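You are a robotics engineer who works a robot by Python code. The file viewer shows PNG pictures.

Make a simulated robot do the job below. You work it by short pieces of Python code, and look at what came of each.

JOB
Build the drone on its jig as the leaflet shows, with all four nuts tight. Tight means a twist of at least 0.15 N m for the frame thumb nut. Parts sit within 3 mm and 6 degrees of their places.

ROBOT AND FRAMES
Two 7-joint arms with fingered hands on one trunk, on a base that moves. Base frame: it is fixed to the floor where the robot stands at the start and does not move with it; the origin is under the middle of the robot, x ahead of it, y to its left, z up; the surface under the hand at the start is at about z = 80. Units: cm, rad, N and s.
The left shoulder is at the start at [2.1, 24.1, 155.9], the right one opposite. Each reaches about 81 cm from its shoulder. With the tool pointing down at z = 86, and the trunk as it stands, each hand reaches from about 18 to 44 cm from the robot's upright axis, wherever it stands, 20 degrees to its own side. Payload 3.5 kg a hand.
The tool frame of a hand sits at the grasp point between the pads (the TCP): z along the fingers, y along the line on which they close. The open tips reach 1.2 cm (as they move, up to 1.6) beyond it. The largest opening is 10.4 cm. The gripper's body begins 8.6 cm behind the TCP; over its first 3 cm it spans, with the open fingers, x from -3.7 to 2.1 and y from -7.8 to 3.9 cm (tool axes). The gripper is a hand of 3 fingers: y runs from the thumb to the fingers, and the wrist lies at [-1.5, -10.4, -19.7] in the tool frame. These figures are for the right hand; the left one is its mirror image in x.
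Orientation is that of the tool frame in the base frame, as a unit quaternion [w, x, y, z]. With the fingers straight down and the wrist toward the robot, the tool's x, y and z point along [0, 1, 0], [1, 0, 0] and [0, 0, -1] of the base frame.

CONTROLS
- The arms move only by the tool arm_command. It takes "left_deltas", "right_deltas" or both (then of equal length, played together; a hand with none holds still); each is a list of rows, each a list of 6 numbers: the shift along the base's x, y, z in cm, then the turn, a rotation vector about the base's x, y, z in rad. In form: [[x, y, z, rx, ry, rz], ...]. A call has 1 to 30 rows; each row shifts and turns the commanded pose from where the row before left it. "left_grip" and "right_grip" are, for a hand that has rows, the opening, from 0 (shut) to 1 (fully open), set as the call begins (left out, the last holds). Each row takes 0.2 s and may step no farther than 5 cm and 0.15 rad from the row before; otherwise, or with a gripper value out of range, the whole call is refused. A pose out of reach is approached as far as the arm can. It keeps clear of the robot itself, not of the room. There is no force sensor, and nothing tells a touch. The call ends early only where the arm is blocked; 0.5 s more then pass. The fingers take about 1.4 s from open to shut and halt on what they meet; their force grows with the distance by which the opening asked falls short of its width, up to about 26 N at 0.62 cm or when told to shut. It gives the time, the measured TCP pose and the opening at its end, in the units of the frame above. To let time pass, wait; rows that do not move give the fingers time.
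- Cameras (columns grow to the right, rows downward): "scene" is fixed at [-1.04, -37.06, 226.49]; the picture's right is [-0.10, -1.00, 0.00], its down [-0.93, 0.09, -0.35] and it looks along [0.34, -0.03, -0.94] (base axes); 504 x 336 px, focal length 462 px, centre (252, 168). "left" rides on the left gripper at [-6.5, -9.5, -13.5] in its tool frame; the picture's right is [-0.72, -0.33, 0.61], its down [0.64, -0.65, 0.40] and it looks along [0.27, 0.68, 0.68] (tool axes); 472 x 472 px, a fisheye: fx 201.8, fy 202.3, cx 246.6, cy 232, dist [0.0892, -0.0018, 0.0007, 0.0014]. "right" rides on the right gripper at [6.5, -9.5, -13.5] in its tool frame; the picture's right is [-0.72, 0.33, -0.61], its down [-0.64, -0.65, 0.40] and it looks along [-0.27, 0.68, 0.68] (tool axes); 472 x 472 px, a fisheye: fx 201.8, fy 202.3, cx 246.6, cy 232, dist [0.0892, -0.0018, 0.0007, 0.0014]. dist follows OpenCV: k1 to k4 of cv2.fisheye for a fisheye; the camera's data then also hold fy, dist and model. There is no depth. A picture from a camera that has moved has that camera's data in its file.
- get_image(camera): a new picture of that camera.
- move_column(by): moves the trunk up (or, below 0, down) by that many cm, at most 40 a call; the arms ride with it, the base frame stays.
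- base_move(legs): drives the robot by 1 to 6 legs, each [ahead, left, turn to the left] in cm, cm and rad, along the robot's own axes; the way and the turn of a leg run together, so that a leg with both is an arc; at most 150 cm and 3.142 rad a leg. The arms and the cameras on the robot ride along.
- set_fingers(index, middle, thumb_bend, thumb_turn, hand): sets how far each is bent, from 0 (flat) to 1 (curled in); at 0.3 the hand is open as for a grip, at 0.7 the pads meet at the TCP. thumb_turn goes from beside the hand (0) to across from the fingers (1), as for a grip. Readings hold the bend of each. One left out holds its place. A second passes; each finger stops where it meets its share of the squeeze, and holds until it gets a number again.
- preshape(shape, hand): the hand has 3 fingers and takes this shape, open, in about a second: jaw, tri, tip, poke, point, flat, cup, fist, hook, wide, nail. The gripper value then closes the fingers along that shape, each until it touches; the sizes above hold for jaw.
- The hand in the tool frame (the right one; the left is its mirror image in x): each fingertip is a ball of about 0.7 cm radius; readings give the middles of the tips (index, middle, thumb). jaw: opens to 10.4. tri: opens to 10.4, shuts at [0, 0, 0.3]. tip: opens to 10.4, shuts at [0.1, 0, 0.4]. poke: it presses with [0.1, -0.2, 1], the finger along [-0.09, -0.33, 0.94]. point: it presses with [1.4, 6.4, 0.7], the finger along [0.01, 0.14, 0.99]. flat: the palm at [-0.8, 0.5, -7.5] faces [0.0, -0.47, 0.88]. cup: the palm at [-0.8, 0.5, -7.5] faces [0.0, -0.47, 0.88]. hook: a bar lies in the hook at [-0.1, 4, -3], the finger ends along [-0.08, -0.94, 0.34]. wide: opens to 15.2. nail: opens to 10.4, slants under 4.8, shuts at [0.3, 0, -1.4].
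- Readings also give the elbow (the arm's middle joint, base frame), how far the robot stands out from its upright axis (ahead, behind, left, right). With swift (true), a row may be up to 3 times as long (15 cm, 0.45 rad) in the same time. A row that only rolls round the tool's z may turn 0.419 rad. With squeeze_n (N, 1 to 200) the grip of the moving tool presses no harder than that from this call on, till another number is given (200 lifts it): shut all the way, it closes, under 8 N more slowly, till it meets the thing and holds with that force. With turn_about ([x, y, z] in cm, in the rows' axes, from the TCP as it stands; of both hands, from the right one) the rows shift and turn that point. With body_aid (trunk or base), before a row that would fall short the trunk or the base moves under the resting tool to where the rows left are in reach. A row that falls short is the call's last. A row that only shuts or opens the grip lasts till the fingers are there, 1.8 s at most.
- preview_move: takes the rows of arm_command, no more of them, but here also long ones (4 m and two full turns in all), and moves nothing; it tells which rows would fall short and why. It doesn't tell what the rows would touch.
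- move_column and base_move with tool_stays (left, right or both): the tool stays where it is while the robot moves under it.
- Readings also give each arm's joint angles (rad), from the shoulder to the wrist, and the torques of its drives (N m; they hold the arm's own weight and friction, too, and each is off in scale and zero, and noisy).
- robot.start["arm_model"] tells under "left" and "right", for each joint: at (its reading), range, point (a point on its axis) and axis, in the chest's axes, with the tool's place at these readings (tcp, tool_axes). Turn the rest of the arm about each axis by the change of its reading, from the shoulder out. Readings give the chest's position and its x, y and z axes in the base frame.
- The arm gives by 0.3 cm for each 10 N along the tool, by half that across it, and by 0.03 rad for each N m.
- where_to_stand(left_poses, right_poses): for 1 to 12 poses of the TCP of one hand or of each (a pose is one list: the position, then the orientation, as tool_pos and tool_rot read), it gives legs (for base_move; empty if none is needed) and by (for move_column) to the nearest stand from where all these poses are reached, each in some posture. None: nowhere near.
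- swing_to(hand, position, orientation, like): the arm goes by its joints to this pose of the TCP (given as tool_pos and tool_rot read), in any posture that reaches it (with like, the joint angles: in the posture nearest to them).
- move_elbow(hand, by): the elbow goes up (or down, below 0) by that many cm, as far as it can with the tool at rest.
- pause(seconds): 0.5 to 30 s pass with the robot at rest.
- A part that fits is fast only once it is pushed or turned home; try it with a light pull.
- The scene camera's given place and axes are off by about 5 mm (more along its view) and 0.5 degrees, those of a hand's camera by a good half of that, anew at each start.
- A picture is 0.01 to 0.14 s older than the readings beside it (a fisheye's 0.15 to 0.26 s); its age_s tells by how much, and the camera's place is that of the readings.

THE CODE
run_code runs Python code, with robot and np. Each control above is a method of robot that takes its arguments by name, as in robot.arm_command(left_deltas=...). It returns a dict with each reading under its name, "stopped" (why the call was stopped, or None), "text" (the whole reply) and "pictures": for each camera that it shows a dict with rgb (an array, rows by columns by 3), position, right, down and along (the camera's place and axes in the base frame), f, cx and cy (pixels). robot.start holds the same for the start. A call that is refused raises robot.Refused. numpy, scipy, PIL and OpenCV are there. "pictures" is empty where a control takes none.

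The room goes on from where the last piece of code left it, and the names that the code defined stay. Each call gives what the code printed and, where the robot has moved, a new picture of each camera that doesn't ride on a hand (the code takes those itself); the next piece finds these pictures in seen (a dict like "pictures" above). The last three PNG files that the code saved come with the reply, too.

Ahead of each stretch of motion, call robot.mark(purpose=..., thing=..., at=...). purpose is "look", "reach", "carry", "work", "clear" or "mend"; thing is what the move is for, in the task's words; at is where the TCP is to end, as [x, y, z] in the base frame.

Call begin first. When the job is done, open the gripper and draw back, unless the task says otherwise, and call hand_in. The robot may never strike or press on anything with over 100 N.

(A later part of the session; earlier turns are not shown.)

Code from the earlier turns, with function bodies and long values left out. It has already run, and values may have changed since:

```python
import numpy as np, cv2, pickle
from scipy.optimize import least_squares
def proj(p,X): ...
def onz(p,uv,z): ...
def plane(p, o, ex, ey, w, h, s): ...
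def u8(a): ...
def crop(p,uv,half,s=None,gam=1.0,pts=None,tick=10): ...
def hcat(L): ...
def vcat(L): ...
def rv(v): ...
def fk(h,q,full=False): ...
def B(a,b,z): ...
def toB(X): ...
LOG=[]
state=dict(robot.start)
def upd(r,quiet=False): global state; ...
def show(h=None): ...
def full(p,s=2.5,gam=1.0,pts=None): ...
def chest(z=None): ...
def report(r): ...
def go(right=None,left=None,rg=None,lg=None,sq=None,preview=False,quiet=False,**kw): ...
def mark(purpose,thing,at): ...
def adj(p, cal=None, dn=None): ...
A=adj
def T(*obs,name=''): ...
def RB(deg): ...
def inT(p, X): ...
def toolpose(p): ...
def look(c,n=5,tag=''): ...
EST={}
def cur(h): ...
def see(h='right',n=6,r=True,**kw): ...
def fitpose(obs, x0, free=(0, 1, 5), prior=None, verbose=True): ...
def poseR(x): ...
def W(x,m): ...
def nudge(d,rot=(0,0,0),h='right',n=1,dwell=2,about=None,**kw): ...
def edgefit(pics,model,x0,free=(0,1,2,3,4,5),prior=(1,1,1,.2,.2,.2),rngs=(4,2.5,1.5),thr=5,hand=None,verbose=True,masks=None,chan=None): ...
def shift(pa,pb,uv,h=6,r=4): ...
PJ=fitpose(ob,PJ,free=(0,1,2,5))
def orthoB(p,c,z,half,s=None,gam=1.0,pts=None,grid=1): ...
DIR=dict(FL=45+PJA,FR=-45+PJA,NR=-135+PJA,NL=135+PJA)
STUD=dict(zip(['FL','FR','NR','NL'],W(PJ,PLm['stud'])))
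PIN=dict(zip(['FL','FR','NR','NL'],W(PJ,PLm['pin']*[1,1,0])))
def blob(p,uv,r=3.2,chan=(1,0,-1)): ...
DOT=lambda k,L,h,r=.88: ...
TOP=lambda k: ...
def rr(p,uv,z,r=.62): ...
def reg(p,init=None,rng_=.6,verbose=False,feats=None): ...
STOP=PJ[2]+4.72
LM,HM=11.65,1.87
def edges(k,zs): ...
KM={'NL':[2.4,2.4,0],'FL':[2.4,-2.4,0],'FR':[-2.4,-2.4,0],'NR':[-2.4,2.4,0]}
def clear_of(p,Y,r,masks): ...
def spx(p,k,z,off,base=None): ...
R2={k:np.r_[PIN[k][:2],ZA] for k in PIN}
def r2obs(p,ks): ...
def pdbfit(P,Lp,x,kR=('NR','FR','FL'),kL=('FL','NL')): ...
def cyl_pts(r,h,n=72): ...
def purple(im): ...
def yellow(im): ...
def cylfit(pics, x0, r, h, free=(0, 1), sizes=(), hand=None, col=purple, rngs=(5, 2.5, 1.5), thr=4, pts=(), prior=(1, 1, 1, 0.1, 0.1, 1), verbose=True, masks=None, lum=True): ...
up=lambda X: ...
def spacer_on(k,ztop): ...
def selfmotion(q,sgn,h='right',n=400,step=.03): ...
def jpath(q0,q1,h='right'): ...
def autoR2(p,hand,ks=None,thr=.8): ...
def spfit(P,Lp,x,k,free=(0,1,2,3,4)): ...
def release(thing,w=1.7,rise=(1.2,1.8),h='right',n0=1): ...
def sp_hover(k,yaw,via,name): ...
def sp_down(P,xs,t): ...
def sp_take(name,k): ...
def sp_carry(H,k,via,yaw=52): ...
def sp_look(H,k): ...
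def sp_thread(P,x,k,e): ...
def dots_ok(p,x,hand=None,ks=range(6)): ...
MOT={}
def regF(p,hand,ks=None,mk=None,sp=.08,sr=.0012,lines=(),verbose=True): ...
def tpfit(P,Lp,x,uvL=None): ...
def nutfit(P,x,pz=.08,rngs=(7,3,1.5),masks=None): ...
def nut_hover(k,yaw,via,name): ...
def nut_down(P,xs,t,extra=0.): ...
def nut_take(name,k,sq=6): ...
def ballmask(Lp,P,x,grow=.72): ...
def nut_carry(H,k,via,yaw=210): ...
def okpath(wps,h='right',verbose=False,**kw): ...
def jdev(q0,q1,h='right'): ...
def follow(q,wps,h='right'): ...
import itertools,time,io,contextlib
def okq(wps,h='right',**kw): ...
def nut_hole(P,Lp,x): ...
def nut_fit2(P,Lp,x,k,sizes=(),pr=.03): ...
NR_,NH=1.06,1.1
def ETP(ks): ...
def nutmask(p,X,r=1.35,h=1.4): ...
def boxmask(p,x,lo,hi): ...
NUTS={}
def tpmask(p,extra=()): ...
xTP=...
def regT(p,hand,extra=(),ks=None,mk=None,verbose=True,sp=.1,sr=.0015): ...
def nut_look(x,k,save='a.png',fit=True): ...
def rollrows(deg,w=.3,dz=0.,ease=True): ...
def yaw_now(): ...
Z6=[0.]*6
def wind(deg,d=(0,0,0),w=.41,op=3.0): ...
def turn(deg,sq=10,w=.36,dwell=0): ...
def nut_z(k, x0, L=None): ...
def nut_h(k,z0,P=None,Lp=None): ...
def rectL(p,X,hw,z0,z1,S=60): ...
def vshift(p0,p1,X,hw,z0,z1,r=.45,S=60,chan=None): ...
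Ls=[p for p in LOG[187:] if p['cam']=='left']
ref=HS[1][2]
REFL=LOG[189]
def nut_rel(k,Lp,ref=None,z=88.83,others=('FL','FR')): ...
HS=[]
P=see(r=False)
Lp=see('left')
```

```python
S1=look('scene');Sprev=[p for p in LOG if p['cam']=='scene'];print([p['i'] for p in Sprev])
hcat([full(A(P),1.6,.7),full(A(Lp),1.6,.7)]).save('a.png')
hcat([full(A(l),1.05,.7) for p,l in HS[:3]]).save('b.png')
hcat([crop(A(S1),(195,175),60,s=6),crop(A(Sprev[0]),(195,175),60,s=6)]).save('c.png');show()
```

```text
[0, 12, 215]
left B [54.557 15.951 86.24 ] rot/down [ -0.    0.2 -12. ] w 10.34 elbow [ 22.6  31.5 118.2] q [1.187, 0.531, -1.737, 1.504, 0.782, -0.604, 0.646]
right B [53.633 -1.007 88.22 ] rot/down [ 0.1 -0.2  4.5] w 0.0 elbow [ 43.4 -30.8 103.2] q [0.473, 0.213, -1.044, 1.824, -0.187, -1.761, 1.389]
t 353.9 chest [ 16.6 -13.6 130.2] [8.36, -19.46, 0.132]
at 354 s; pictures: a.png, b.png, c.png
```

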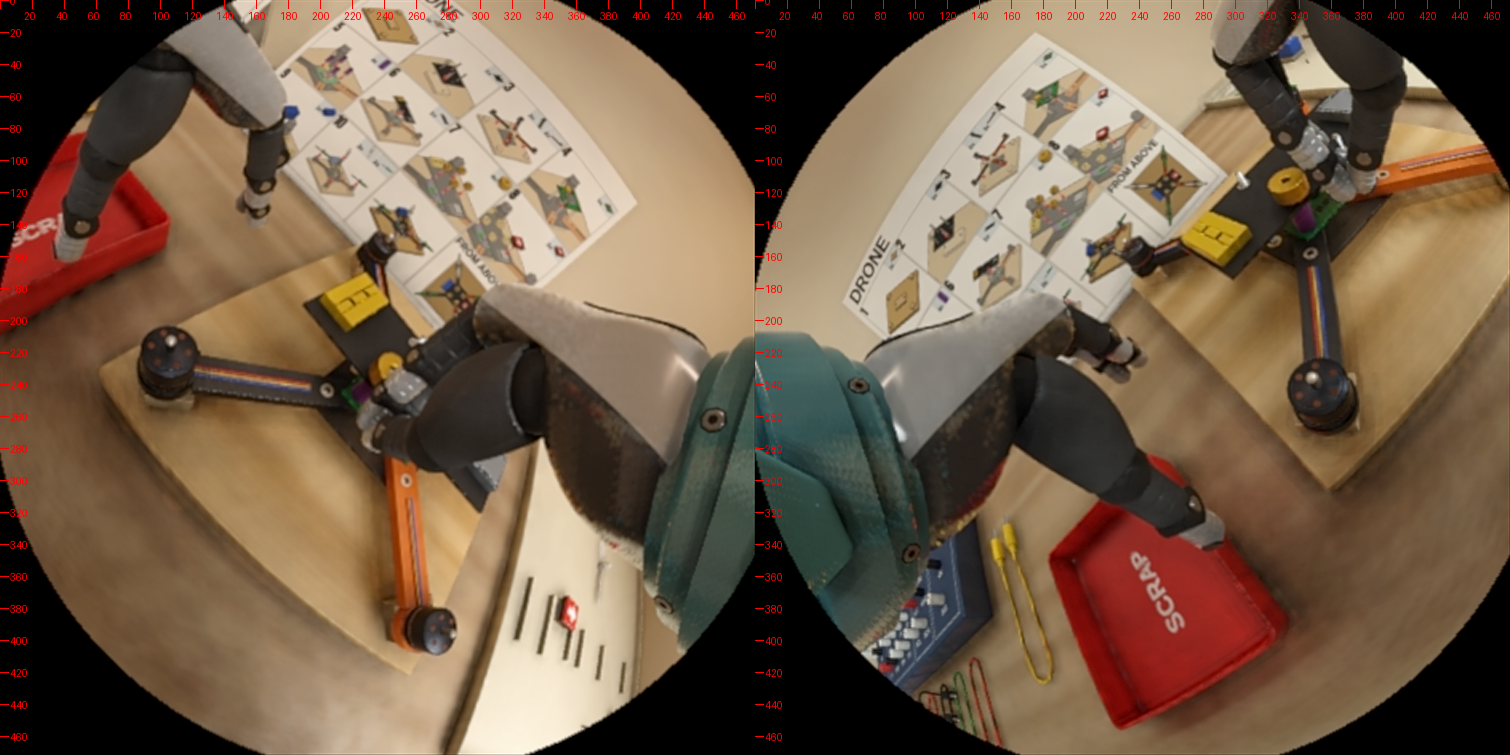

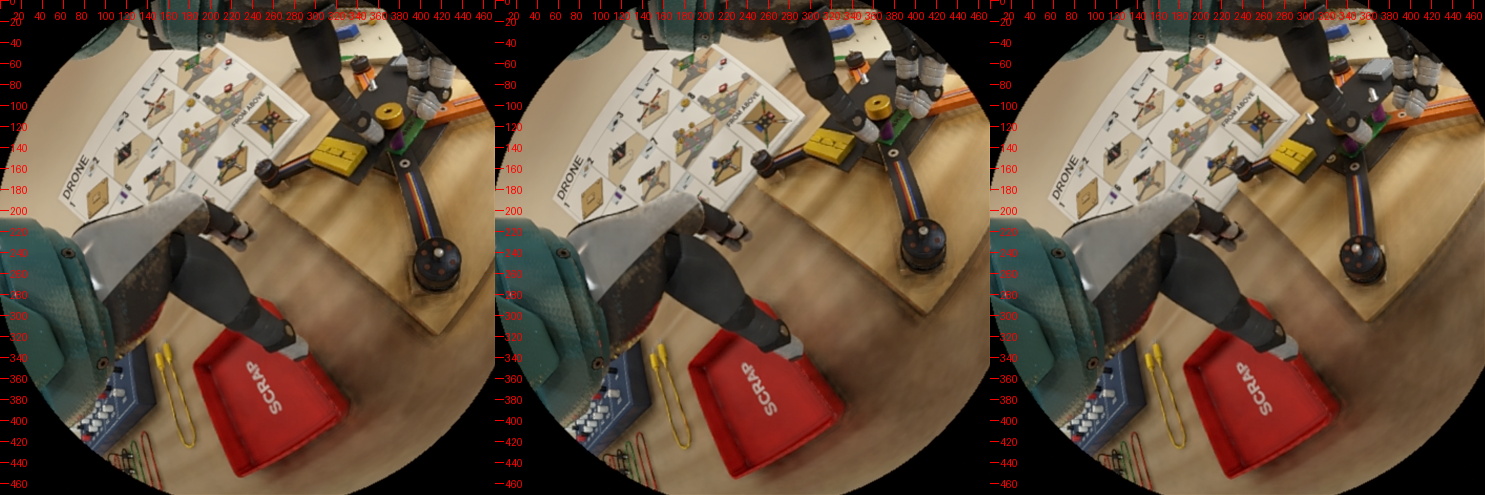

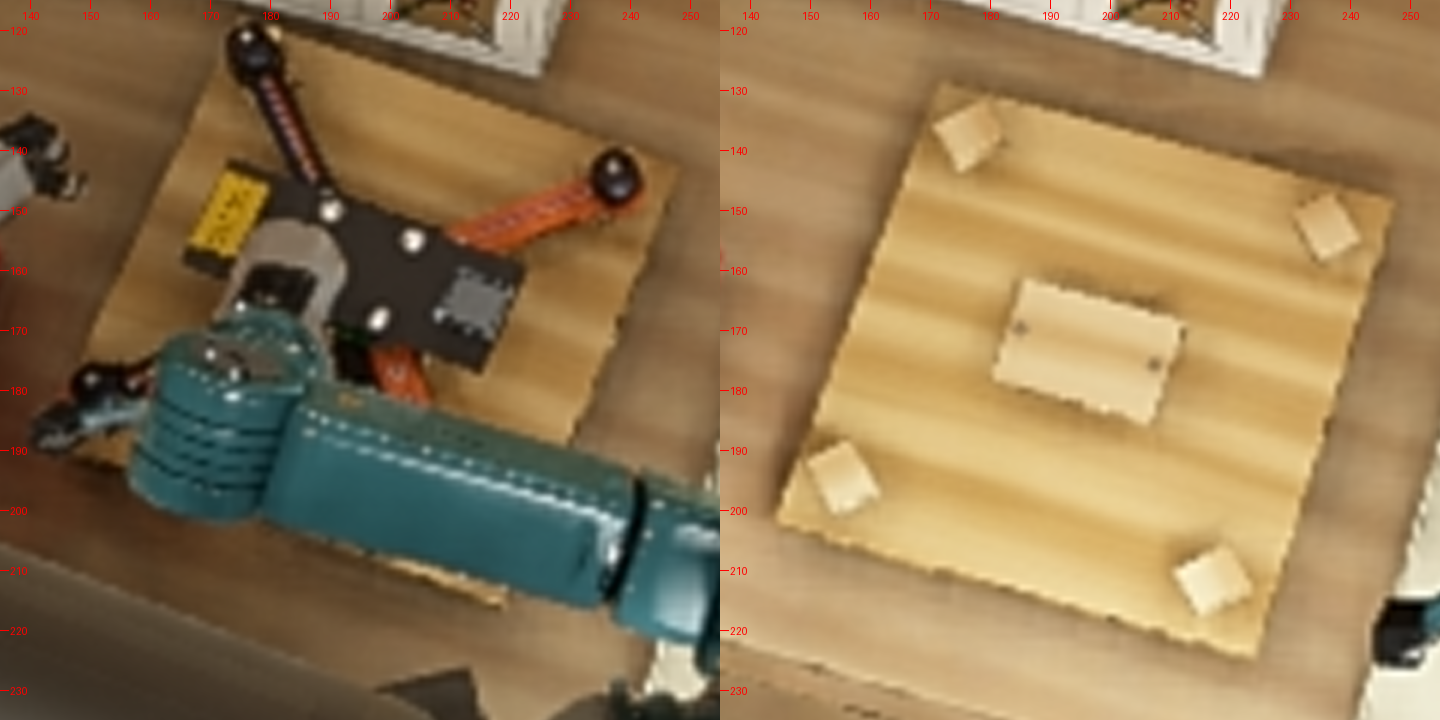

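```python
reg(P,verbose=True);reg(Lp,verbose=True)
X_NL=T((P,(105.5,217)),(Lp,(349,241)),name='NL motor top');
print('FL',T((P,(236,150)),(Lp,(239,152))))
print('NR',toB(onz(A(P),(279,395),86.35)),'NL r2',T((P,(204.5,244)),(Lp,(347,158))),'NR r2',T((P,(254,301)),(Lp,(392.5,109))))
# frame model in its own axes (from the old pose)
PJ0=PJ.copy();R0f=poseR(PJ0)
loc=lambda X:(np.asarray(X)-PJ0[:3])@R0f
FR2={k:loc(R2[k]) for k in R2};FMOT={k:loc(W(MOT[k],[LM,0,HM])) for k in MOT};FST={k:loc(STUD[k]) for k in STUD};FTP=(loc(xTP[:3]),xTP[5]-PJ0[5])
ob=[(P,FR2['NL'],(204.5,244)),(Lp,FR2['NL'],(347,158)),(P,FR2['NR'],(254,301)),(Lp,FR2['NR'],(392.5,109)),(P,FMOT['NL'],(105,218)),(Lp,FMOT['NL'],(349,242)),(P,FMOT['FL'],(236,151)),(P,FMOT['NR'],(277,395))]
xF=fitpose(ob,PJ0+np.r_[B(3,2,0),0,0,-.08],free=(0,1,5));print('moved',toB(xF[:3]-PJ0[:3]),np.degrees(xF[5]-PJ0[5]))
print({k:toB(W(xF,FST[k])).round(2) for k in FST})
hcat([crop(A(P),(225,250),60,gam=.6,s=6),crop(A(Lp),(340,115),60,gam=.6,s=6)]).save('a.png')
```

```text
few features 0
reg 214 41 med 0.03 [0.072 0.065 0.018] [ 0.029 -0.07   0.027]
NL motor top [49.811  9.383 86.272] [[-1.6, 1.7], [-2.0, -1.4]]
 [69.24   7.279 86.684] [[0.1, -0.1], [0.1, 0.0]]
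FL [ 67.249 -18.018  86.684]
 [56.096  1.975 84.086] [[-0.1, 0.1], [-0.1, -0.0]]
 [55.139 -6.2   83.919] [[0.6, -1.0], [1.0, 0.5]]
NR [ 47.052 -11.469  86.35 ] NL r2 [ 53.078 -18.259  84.086] NR r2 [ 49.255 -25.548  83.919]
B [59.053 -2.28  83.561] tilt [0. 0.] yaw -6.13 res [-2.   1.6  2.8 -0.2 -0.7 -0.2  2.9 -0.3 -3.  -0.1 -2.2 -0.8  4.  -2.   3.3 -1.3]
moved [2.896 1.21  0.   ] -5.996014243533617
{'FL': array([61.7 , -0.15, 83.56]), 'FR': array([61.18, -4.92, 83.56]), 'NR': array([56.41, -4.41, 83.56]), 'NL': array([56.92,  0.36, 83.56])}
at 354 s; pictures: a.png
```

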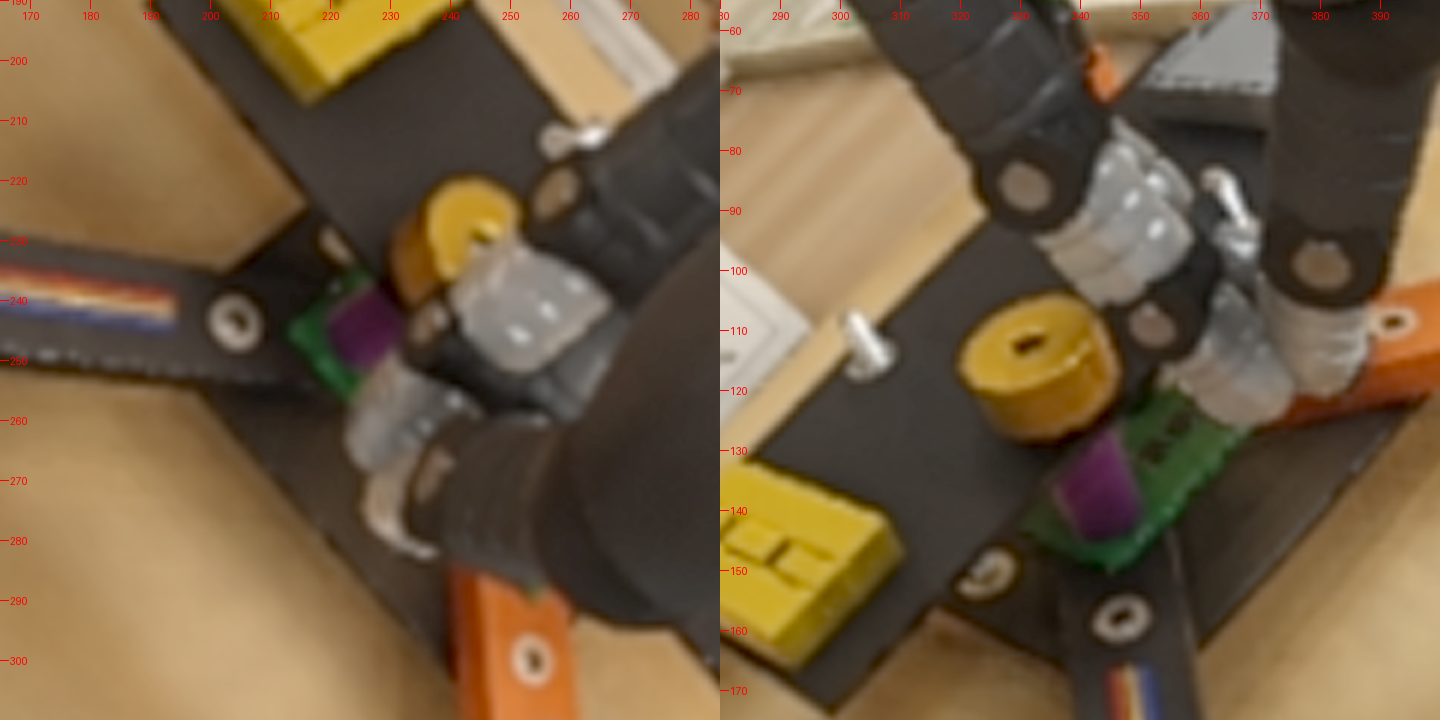

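```python
FPIN={k:loc(PIN[k]) for k in PIN};FMX={k:(loc(MOT[k][:3]),MOT[k][5]-PJ0[5]) for k in MOT};DIR0=dict(DIR)
def setF(xF):
    global PJ,xTP
    PJ=np.array(xF,float)
    for k in STUD:
        STUD[k]=W(PJ,FST[k]);PIN[k]=W(PJ,FPIN[k]);R2[k]=W(PJ,FR2[k]);MOT[k]=np.r_[W(PJ,FMX[k][0]),0,0,PJ[5]+FMX[k][1]];DIR[k]=DIR0[k]+np.degrees(PJ[5]-PJ0[5])
    xTP=np.r_[W(PJ,FTP[0]),0,0,PJ[5]+FTP[1]]
    for k in NUTS:NUTS[k]=np.r_[STUD[k][:2],NUTS[k][2]]
NUTS['NL']=np.r_[STUD['NL'][:2],88.55]
def frame_obs(p,hand,rg,extra=(),pts=True):
    edgefit([p],ETP([k for k in KM if k not in NUTS]),xTP,free=(0,),prior=(1e-3,)*6,hand=hand,masks=[tpmask(p,extra)],rngs=(rg,),verbose=False) if 1 else 0
    E=None
    if edgefit.last:_,Pm,U,N=edgefit.last[0];E=((W(xTP,Pm)-PJ[:3])@poseR(PJ),U,N)
    o=[]
    if pts:
        with contextlib.redirect_stdout(io.StringIO()):o=autoR2(p,hand,None,.8)
        for k in STUD:o+=[(W(MOT[k],m),u) for _,m,u in dots_ok(p,MOT[k],hand)]
    return E,[((Y-PJ[:3])@poseR(PJ),u) for Y,u in o]
def fitF(P,Lp,extra=(),rgs=(5,3,1.5),verbose=True,sL=.04,sR=.1,prior=(.5,.5,.03)):
    pics=[p for p in(P,Lp) if p is not None];base=[np.zeros(6) if p['cam']=='right' else p.get('dn0',p.get('dn',np.zeros(6))) for p in pics];x0=PJ.copy()
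    for p,b in zip(pics,base):p['dn0']=b;p['dn']=b.copy()
    v=np.zeros(3+6*len(pics));pri=np.concatenate([prior]+[[sR]*3+[.003]*3 if p['cam']=='right' else [sL]*3+[.0008]*3 for p in pics])
    for rg in rgs:
        O=[]
        for p in pics:
            try:O.append(frame_obs(p,P,rg,extra))
            except ValueError:O.append((None,[]))
        def res(v):
            x=x0+np.r_[v[:2],0,0,0,v[2]];r=[v/pri]
            for i,(p,(E,o)) in enumerate(zip(pics,O)):
                a=adj(p,dn=base[i]+v[3+6*i:9+6*i])
                if E is not None:r.append(((proj(a,W(x,E[0]))-E[1])*E[2]).sum(1)/.5)
                r+=[(proj(a,W(x,m))-u)/.3 for m,u in o]
            return np.concatenate(r)
        def rob(v):
            r=res(v);n=len(v);c=max(1,rg/1.5);return np.r_[r[:n],np.sign(r[n:])*c*np.sqrt(np.log1p((r[n:]/c)**2))]
        v=least_squares(rob,v,x_scale=pri).x;setF(x0+np.r_[v[:2],0,0,0,v[2]])
        for i,p in enumerate(pics):p['dn']=base[i]+v[3+6*i:9+6*i]
    if P is not None:EST['right']=(state['time_s'],*toolpose(P))
    if verbose:print('frame',toB(PJ[:3]-PJ0[:3])[:2].round(2),'turn %.1f'%np.degrees(PJ[5]-PJ0[5]),'n',[(0 if E is None else len(E[0]),len(o)) for E,o in O],'med %.2f'%(.45*np.median(abs(res(v)[len(v):]))),'float',[toB(v[3+6*i:6+6*i]).round(2) for i in range(len(pics))])
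    fitF.O=O
ob=[(Lp,FR2['NL'],rr(Lp,(346.7,158),84.45)),(Lp,FR2['NR'],rr(Lp,(392,108.5),84.45)),(Lp,FST['FL']+[0,0,STOP-PJ0[2]],(303,108.5))]
xF=fitpose(ob,xF,free=(0,1,5));setF(xF)
X0=cur('right')[0];Xg=np.r_[STUD['NL'][:2],91.3]
wps=[(X0+B(-.2,-.1,3.2),RB(4.5)),(Xg+[0,0,.4],RB(60)),(Xg,RB(100))]
if okpath(wps,v=3,w=.145,blend=1):
    mark('mend','first thumb nut: take it again and draw the jig back',Xg)
    go(right=wps[:1],v=2,dwell=0);go(right=wps[1:],v=3,w=.145,rg=3.1/10.4)
    P=see(r=False);Lp=see('left');fitF(P,Lp)
    hcat([crop(A(P),(215,270),80,gam=.6,s=4.5,pts=[TOP(k) for k in STUD]+[NUTS['NL']]+list(R2.values())),crop(A(Lp),(340,125),70,gam=.6,s=5.1,pts=[TOP(k) for k in STUD]+[NUTS['NL']]+list(R2.values()))]).save('a.png')
```

```text
B [59.342 -2.101 83.561] tilt [0. 0.] yaw -5.35 res [ 0.3  0.   0.1  0.3 -1.8 -0.7]
right B [53.473 -1.261 91.46 ] rot/down [-0.1 -0.2  4.9] w 0.0 elbow [ 44.  -30.3 103.7] q [0.499, 0.202, -1.021, 1.906, -0.173, -1.857, 1.342]
t 354.7 chest [ 16.6 -13.6 130.2] [8.36, -19.46, 0.132]
right B [57.186  0.454 91.44 ] rot/down [-0.   0.2 99.7] w 3.03 elbow [ 54.5 -36.6 112.7] q [0.888, 0.576, -1.166, 1.644, 1.187, -0.953, -0.377]
t 358.0 chest [ 16.6 -13.7 130.5] [8.36, -19.46, 0.132]
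frame [3.17 1.43] turn -6.6 n [(93, 1), (62, 1)] med 0.21 float [array([ 0.02,  0.14, -0.29]), array([-0.  , -0.02, -0.02])]
at 358 s; pictures: scene, a.png
```

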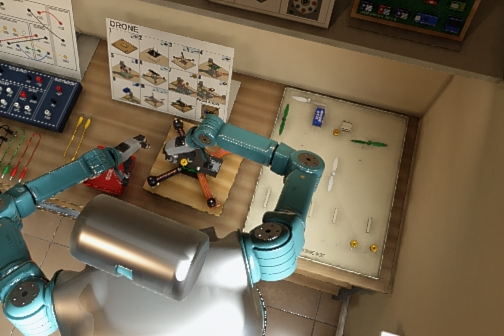

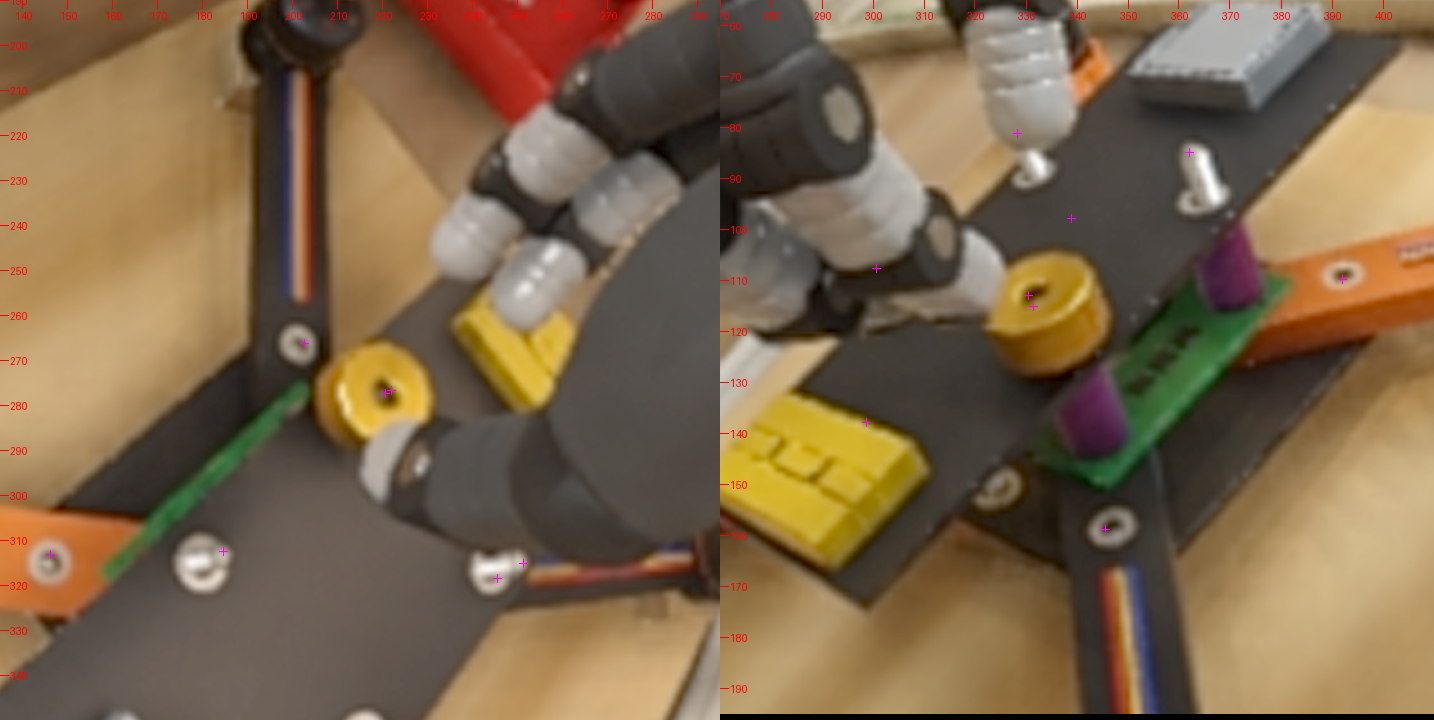

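```python
P['dn']=np.zeros(6);Lp['dn']=Lp['dn0'].copy()
ob=[(p,FR2[k],rr(p,uv,84.45,.58)) for p,k,uv in((P,'NL',(200.7,266.5)),(P,'NR',(146,315)),(Lp,'NL',(347,158.5)),(Lp,'NR',(392,108.7)))]
T((P,ob[0][2]),(Lp,ob[2][2]));T((P,ob[1][2]),(Lp,ob[3][2]))
setF(fitpose(ob,PJ,free=(0,1,5)));fitF(P,Lp,rgs=(3,2,1.5));fitF(P,Lp,rgs=(2,1.5))
Xn=T((P,blob(P,(220.5,277),4,(-1,-1,0))),(Lp,blob(Lp,(331,113),4,(-1,-1,0))),name='bore');print(toB(STUD['NL']),inT(P,Xn))
hcat([full(A(p),1.6,.7,pts=[TOP(k) for k in STUD]+list(R2.values())+[W(MOT[k],DOT(j,LM,HM,.89)) for k in MOT for j in range(6)]) for p in(P,Lp)]).save('a.png')
```

```text
[55.764  2.226 84.464] [[0.2, 0.0], [0.2, 0.0]]
 [54.967 -5.705 84.43 ] [[0.1, 0.0], [0.1, 0.0]]
B [59.348 -2.121 83.561] tilt [0. 0.] yaw -5.31 res [-0.   0.3  0.3 -0.3  0.4 -0.2 -0.1  0.1]
frame [3.17 1.43] turn -6.4 n [(88, 7), (64, 1)] med 0.25 float [array([-0.  ,  0.11, -0.17]), array([ 0.  , -0.02, -0.03])]
frame [3.17 1.44] turn -6.4 n [(89, 7), (65, 1)] med 0.26 float [array([-0.  ,  0.11, -0.17]), array([ 0.  , -0.02, -0.03])]
bore [57.162  0.507 88.503] [[-0.0, -0.0], [-0.0, -0.0]]
[57.22   0.605 83.561] [ 0.081 -0.156  2.664]
at 358 s; pictures: a.png
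```

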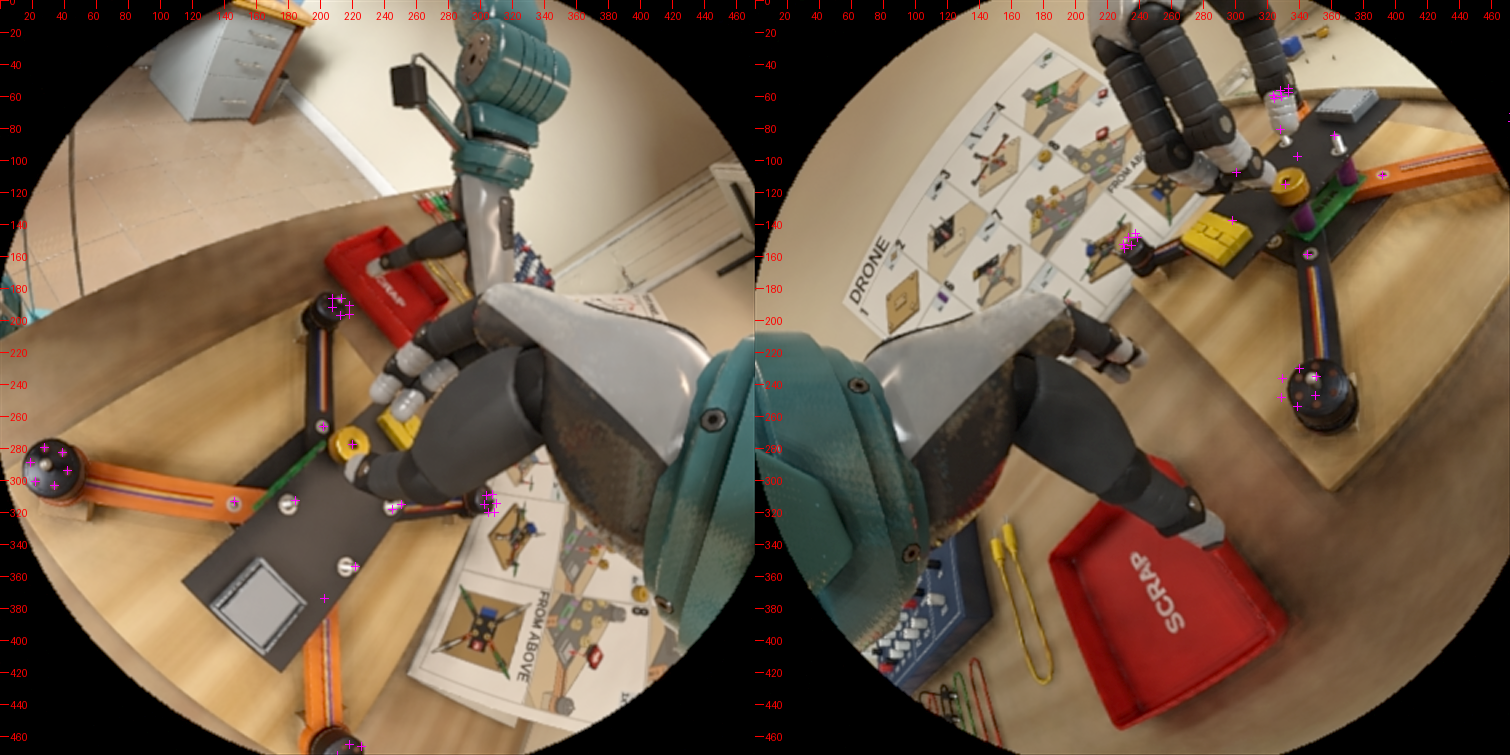

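```python
def bore_tool(P,z,uv0=None):
    # the nut's bore in the tool frame, from the right picture alone, its height being known
    X,R=toolpose(P);u=uv0 if uv0 is not None else proj(A(P),np.r_[X[:2],z])
    x=cylfit([P],up(onz(A(P),u,z)),NR_,NH,hand=P,free=(0,1),rngs=(7,4,2,1.2),col=yellow,verbose=False);n=len(cylfit.last[0][1])
    return inT(P,x[:3]),x,n
X,R=toolpose(P);nudge(R@[0.08,-.16,2.7],n=3)
P=see(r=False);Lp=see('left');fitF(P,Lp,rgs=(3,1.5));t,x,n=bore_tool(P,88.58);print('nut in tool',t,n)
crop(A(P),(235,268),35,gam=.7,s=9,pts=list(cylfit.last[0][1])).save('b.png')
if abs(t[:2]).max()<.2 and abs(t[2]+.15)<.2:
    turn(75,w=.25)
    print(state['right_width'])
    if state['right_width']>1.0:
        d=W(PJ0,FST['NL'])-x[:3];d[2]=0
        mark('mend','draw the jig back to its place',cur('right')[0]+d)
        go(right=[(cur('right')[0]+d,None)],v=.6);print(state['right_width'])
        P=see(r=False);Lp=see('left')
        hcat([full(A(p),1.6,.7,pts=[W(PJ0,FST[k]+[0,0,STOP-PJ0[2]]) for k in STUD]+[W(PJ0,FR2[k]) for k in STUD]) for p in(P,Lp)]).save('a.png')
```

```text
frame [3.21 1.38] turn -6.4 n [(73, 7), (51, 2)] med 0.26 float [array([-0.  ,  0.08,  0.03]), array([ 0.  , -0.01,  0.01])]
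nut in tool [-0.093 -0.025 -0.165] 29
1.38
right B [54.066 -1.13  88.7  ] rot/down [ 0.2 -0.3 24.9] w 1.38 elbow [ 45.  -34.7 103.8] q [0.457, 0.335, -1.012, 1.93, -0.065, -1.546, 1.101]
t 364.0 chest [ 16.6 -13.6 130.2] [8.36, -19.46, 0.132]
1.38
at 364 s; pictures: scene, b.png, a.png
```

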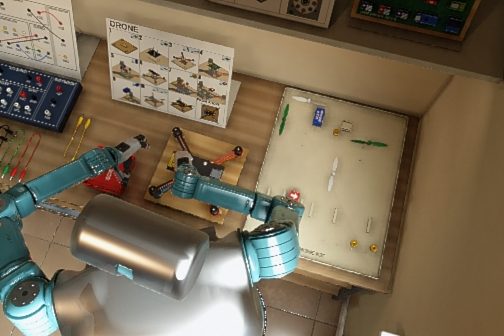

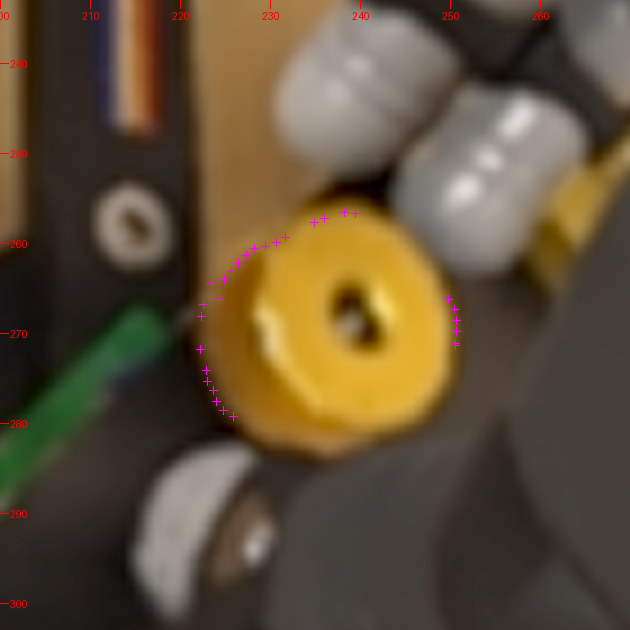

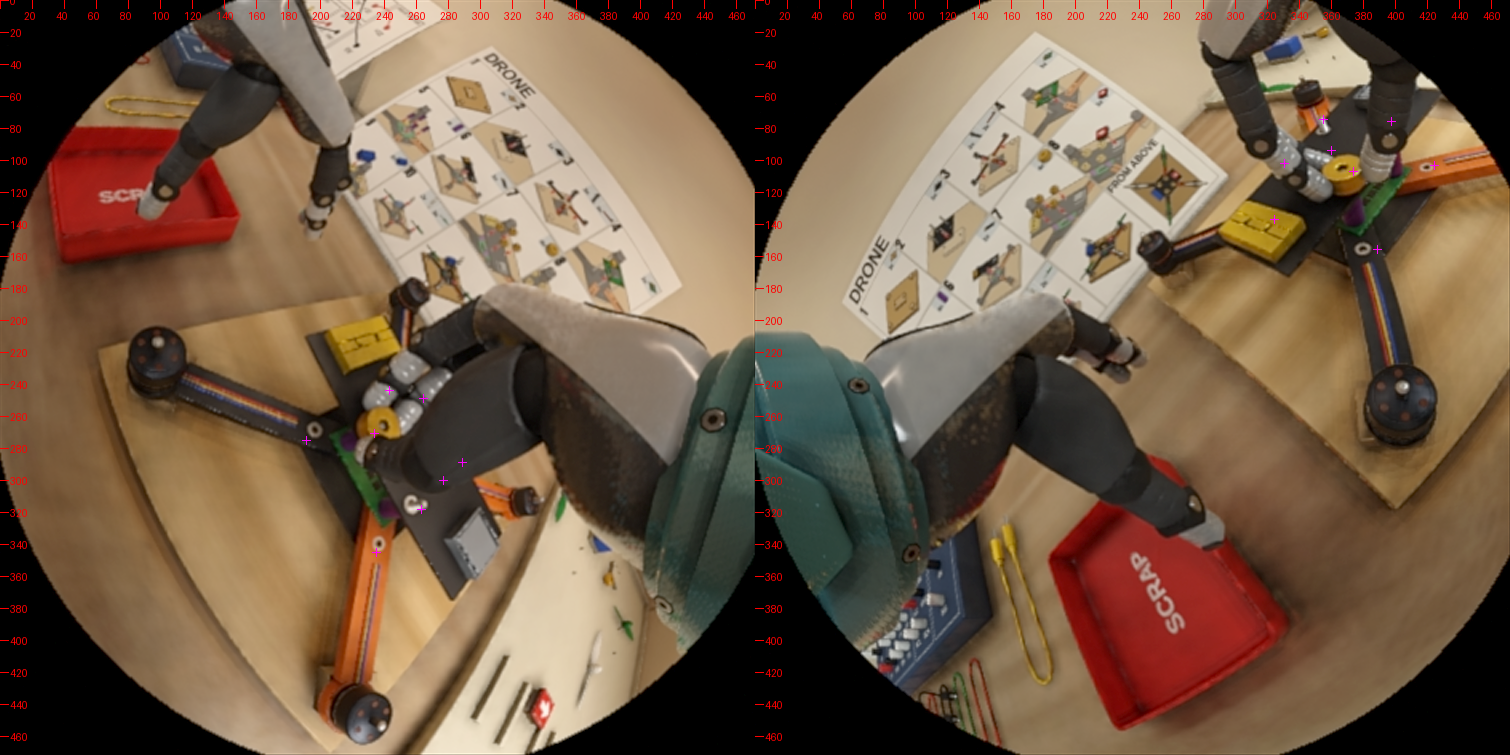

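```python
def frame_obs(p,hand,rg,extra=(),pts=True):
    E=None
    try:
        edgefit([p],ETP([k for k in KM if k not in NUTS]),xTP,free=(0,),prior=(1e-3,)*6,hand=hand,masks=[tpmask(p,extra)],rngs=(rg,),verbose=False)
        if edgefit.last:_,Pm,U,N=edgefit.last[0];E=((W(xTP,Pm)-PJ[:3])@poseR(PJ),U,N)
    except ValueError:pass
    with contextlib.redirect_stdout(io.StringIO()):o=autoR2(p,hand,None,.8)
    return E,[((Y-PJ[:3])@poseR(PJ),u) for Y,u in o]
ob=[(p,FR2[k],rr(p,uv,84.45,.58)) for p,k,uv in((P,'NL',(196.5,268)),(P,'NR',(237,340)),(Lp,'NL',(380,155.5)),(Lp,'NR',(419.5,104.7)))]
setF(fitpose(ob,PJ0,free=(0,1,5)));fitF(P,Lp,rgs=(2,1.5))
hcat([crop(A(P),(75,225),25,s=12,gam=.7),crop(A(Lp),(400,305),25,s=12,gam=.7)]).save('a.png')
hcat([orthoB(P,(54,4),81.7,13,s=28,gam=.7),orthoB(Lp,(54,4),81.7,13,s=28,gam=.7)]).save('b.png')
```

```text
B [56.782 -3.379 83.561] tilt [0. 0.] yaw -2.87 res [-0.   0.1 -0.1  0.2 -0.2  0.2 -0.1 -0.1]
frame [ 0.69 -0.1 ] turn -3.1 n [(22, 1), (28, 2)] med 0.28 float [array([ 0.06, -0.1 ,  0.01]), array([-0.01,  0.02, -0.06])]
at 364 s; pictures: a.png, b.png
```

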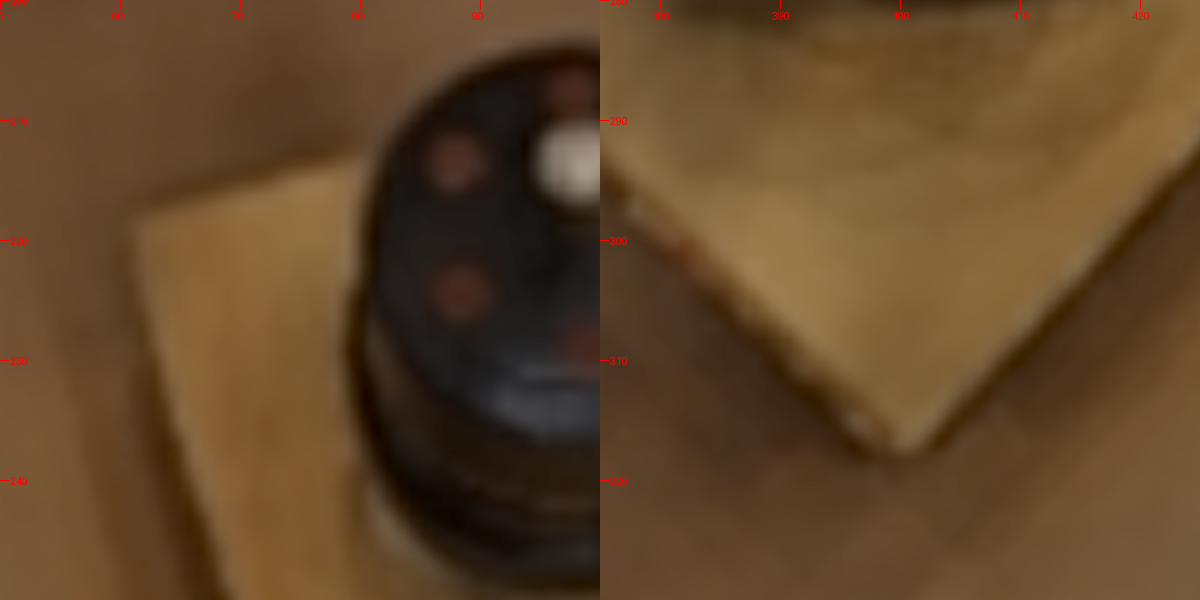

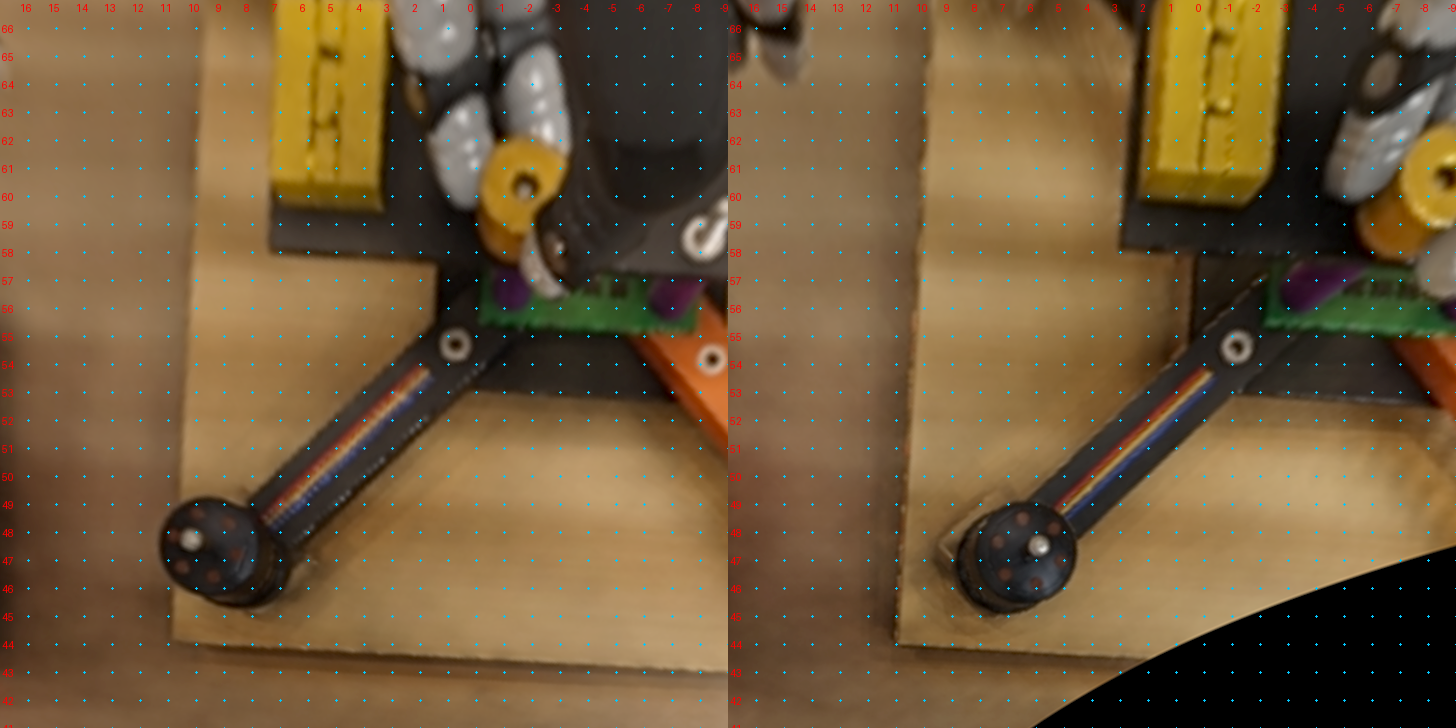

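```python
crop(A(P),(95,125),70,s=5,gam=.8).save('a.png')
for uv in((150,135),(143,158),(118,83),(38,163)):print(uv,[toB(onz(A(P),uv,z)).round(1) for z in(80.2,83)])
RL=RB(-45)@rv([-np.radians(15),0,0]);FT=np.array([.25,2.0,.35])
XL=B(52.7,8.85,82.35)-RL@FT;print(toB(XL),toB(XL+RL@[0,-2,.3]),toB(XL+RL@[0,-4.9,-2]))
wl=[(XL+B(0,1,3),RL),(XL+[0,0,.8],RL)]
print(okpath(wl+[(XL-[0,0,.8],RL)],'left',v=2.5,w=.13,blend=1))
```

```text
(150, 135) [array([59.1, 21.6, 80.2]), array([57. , 18.8, 83. ])]
(143, 158) [array([56.3, 17.3, 80.2]), array([54.6, 15.1, 83. ])]
(118, 83) [array([57.9, 35.3, 80.2]), array([56. , 30.7, 83. ])]
(38, 163) [array([43.4, 19.2, 80.2]), array([43.4, 16.7, 83. ])]
[51.093 10.103 82.17 ] [49.782 11.414 81.363] [47.38  13.816 82.834]
True
at 364 s; pictures: scene, a.png
```

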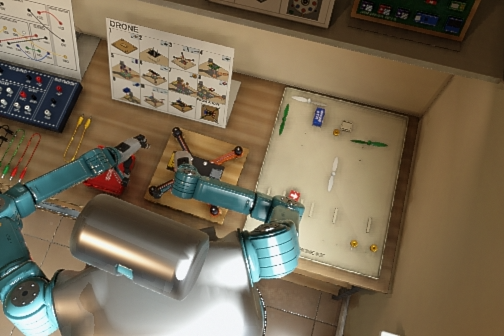

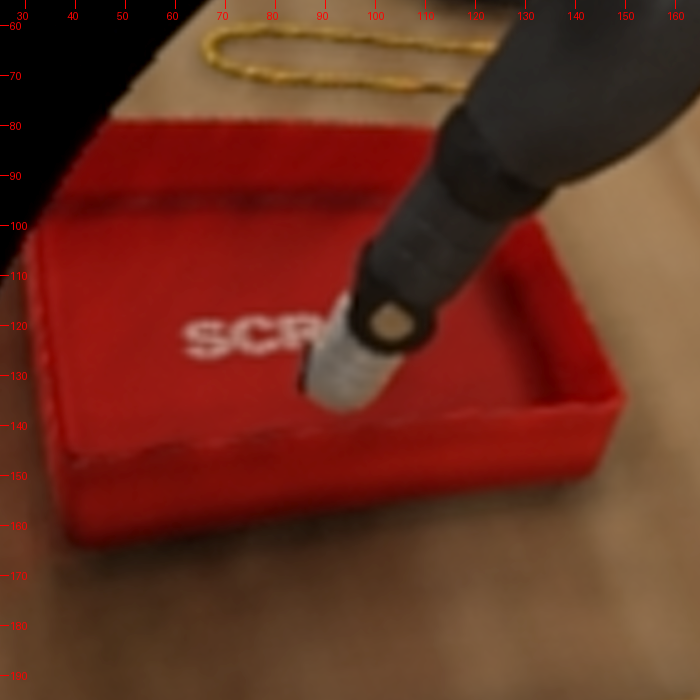

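```python
mark('reach','jig: steady it with the left hand',XL)
go(left=wl,lg=2.6/10.4,v=2.5,w=.13,blend=1)
P=see(r=False);Lp=see('left');X,R=toolpose(Lp);print([toB(X+R@t).round(2) for t in Lp['tips']])
hcat([crop(A(P),(170,195),70,s=5,gam=.7,pts=[np.r_[(X+R@t)[:2],81.65] for t in Lp['tips']]+[X+R@t for t in Lp['tips']]),full(A(Lp),1.6,.7)]).save('a.png')
```

```text
left B [51.044 10.007 83.04 ] rot/down [ -6.  -14.1 -44.6] w 2.56 elbow [ 26.1  29.9 121.4] q [1.396, 0.394, -2.368, 1.393, 1.028, 0.255, 0.326]
t 366.2 chest [ 16.7 -13.7 130.4] [8.36, -19.46, 0.132]
[array([52.18,  8.19, 83.17]), array([53.36,  9.5 , 83.21]), array([49.79, 11.43, 82.2 ])]
at 366 s; pictures: scene, a.png
```

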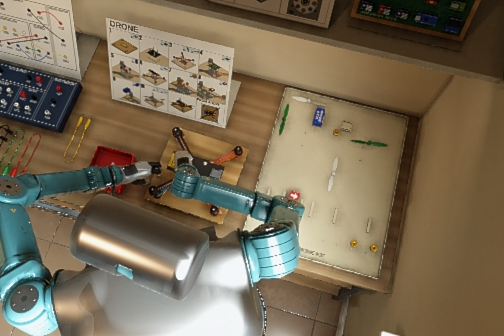

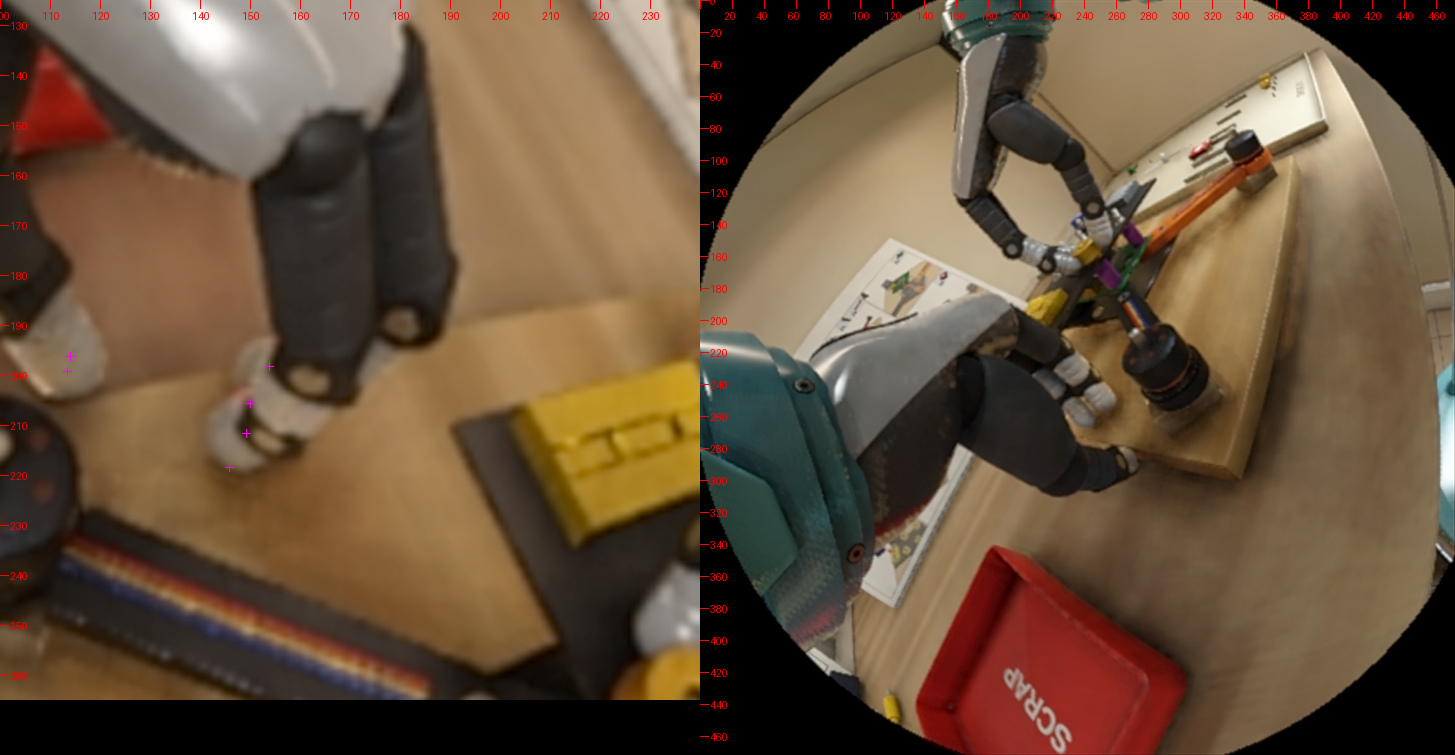

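```python
mark('work','jig: steady it with the left hand',XL-[0,0,.5])
Pp=P;tq0=np.array(state['left_joint torques'])
r=upd(robot.arm_command(left_deltas=[[*B(-.05,-.12,-.6),0,0,0],[0,0,-.35,0,0,0],[0,0,-.25,0,0,0],[0,0,-.25,0,0,0],Z6,Z6]));report(r);show('left')
P=see(r=False);Lp=see('left');print(Lp['tips'],np.array(state['left_joint torques'])-tq0)
print([shift(A(Pp),A(P),uv) for uv in((196,268),(237,340),(97,214),(224,215))])
def force(h,dt):
    c,C=chest();p,R,Pj,Aj=fk(h,state[h+'_joint angles'],True);J=np.cross(Aj,p-Pj)/100;return toB(C@np.linalg.lstsq(J,dt,rcond=None)[0])
print(force('left',np.array(state['left_joint torques'])-tq0))
hcat([crop(A(P),(170,205),70,s=5,gam=.7),crop(A(Lp),(250,180),70,s=5,gam=.7)]).save('a.png')
```

```text
left B [51.145  9.939 82.66 ] rot/down [ -6.5 -15.5 -44.7] w 2.52 elbow [ 25.5  30.2 120.6] q [1.358, 0.407, -2.328, 1.368, 0.96, 0.265, 0.36]
t 367.7 chest [ 16.7 -13.6 130.2] [8.36, -19.46, 0.132]
[[-0.64  1.89  0.37]
 [ 1.19  1.84  0.29]
 [ 0.   -2.04  0.31]] [-8.13  0.07 -4.77 -0.27 -0.32 -2.85 -0.31]
[array([ 0.02, -0.09]), array([-0.05, -0.24]), array([ 0.07, -0.25]), array([ 0.63, -0.28])]
[  1.423  -2.408 -19.448]
at 368 s; pictures: scene, a.png
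```

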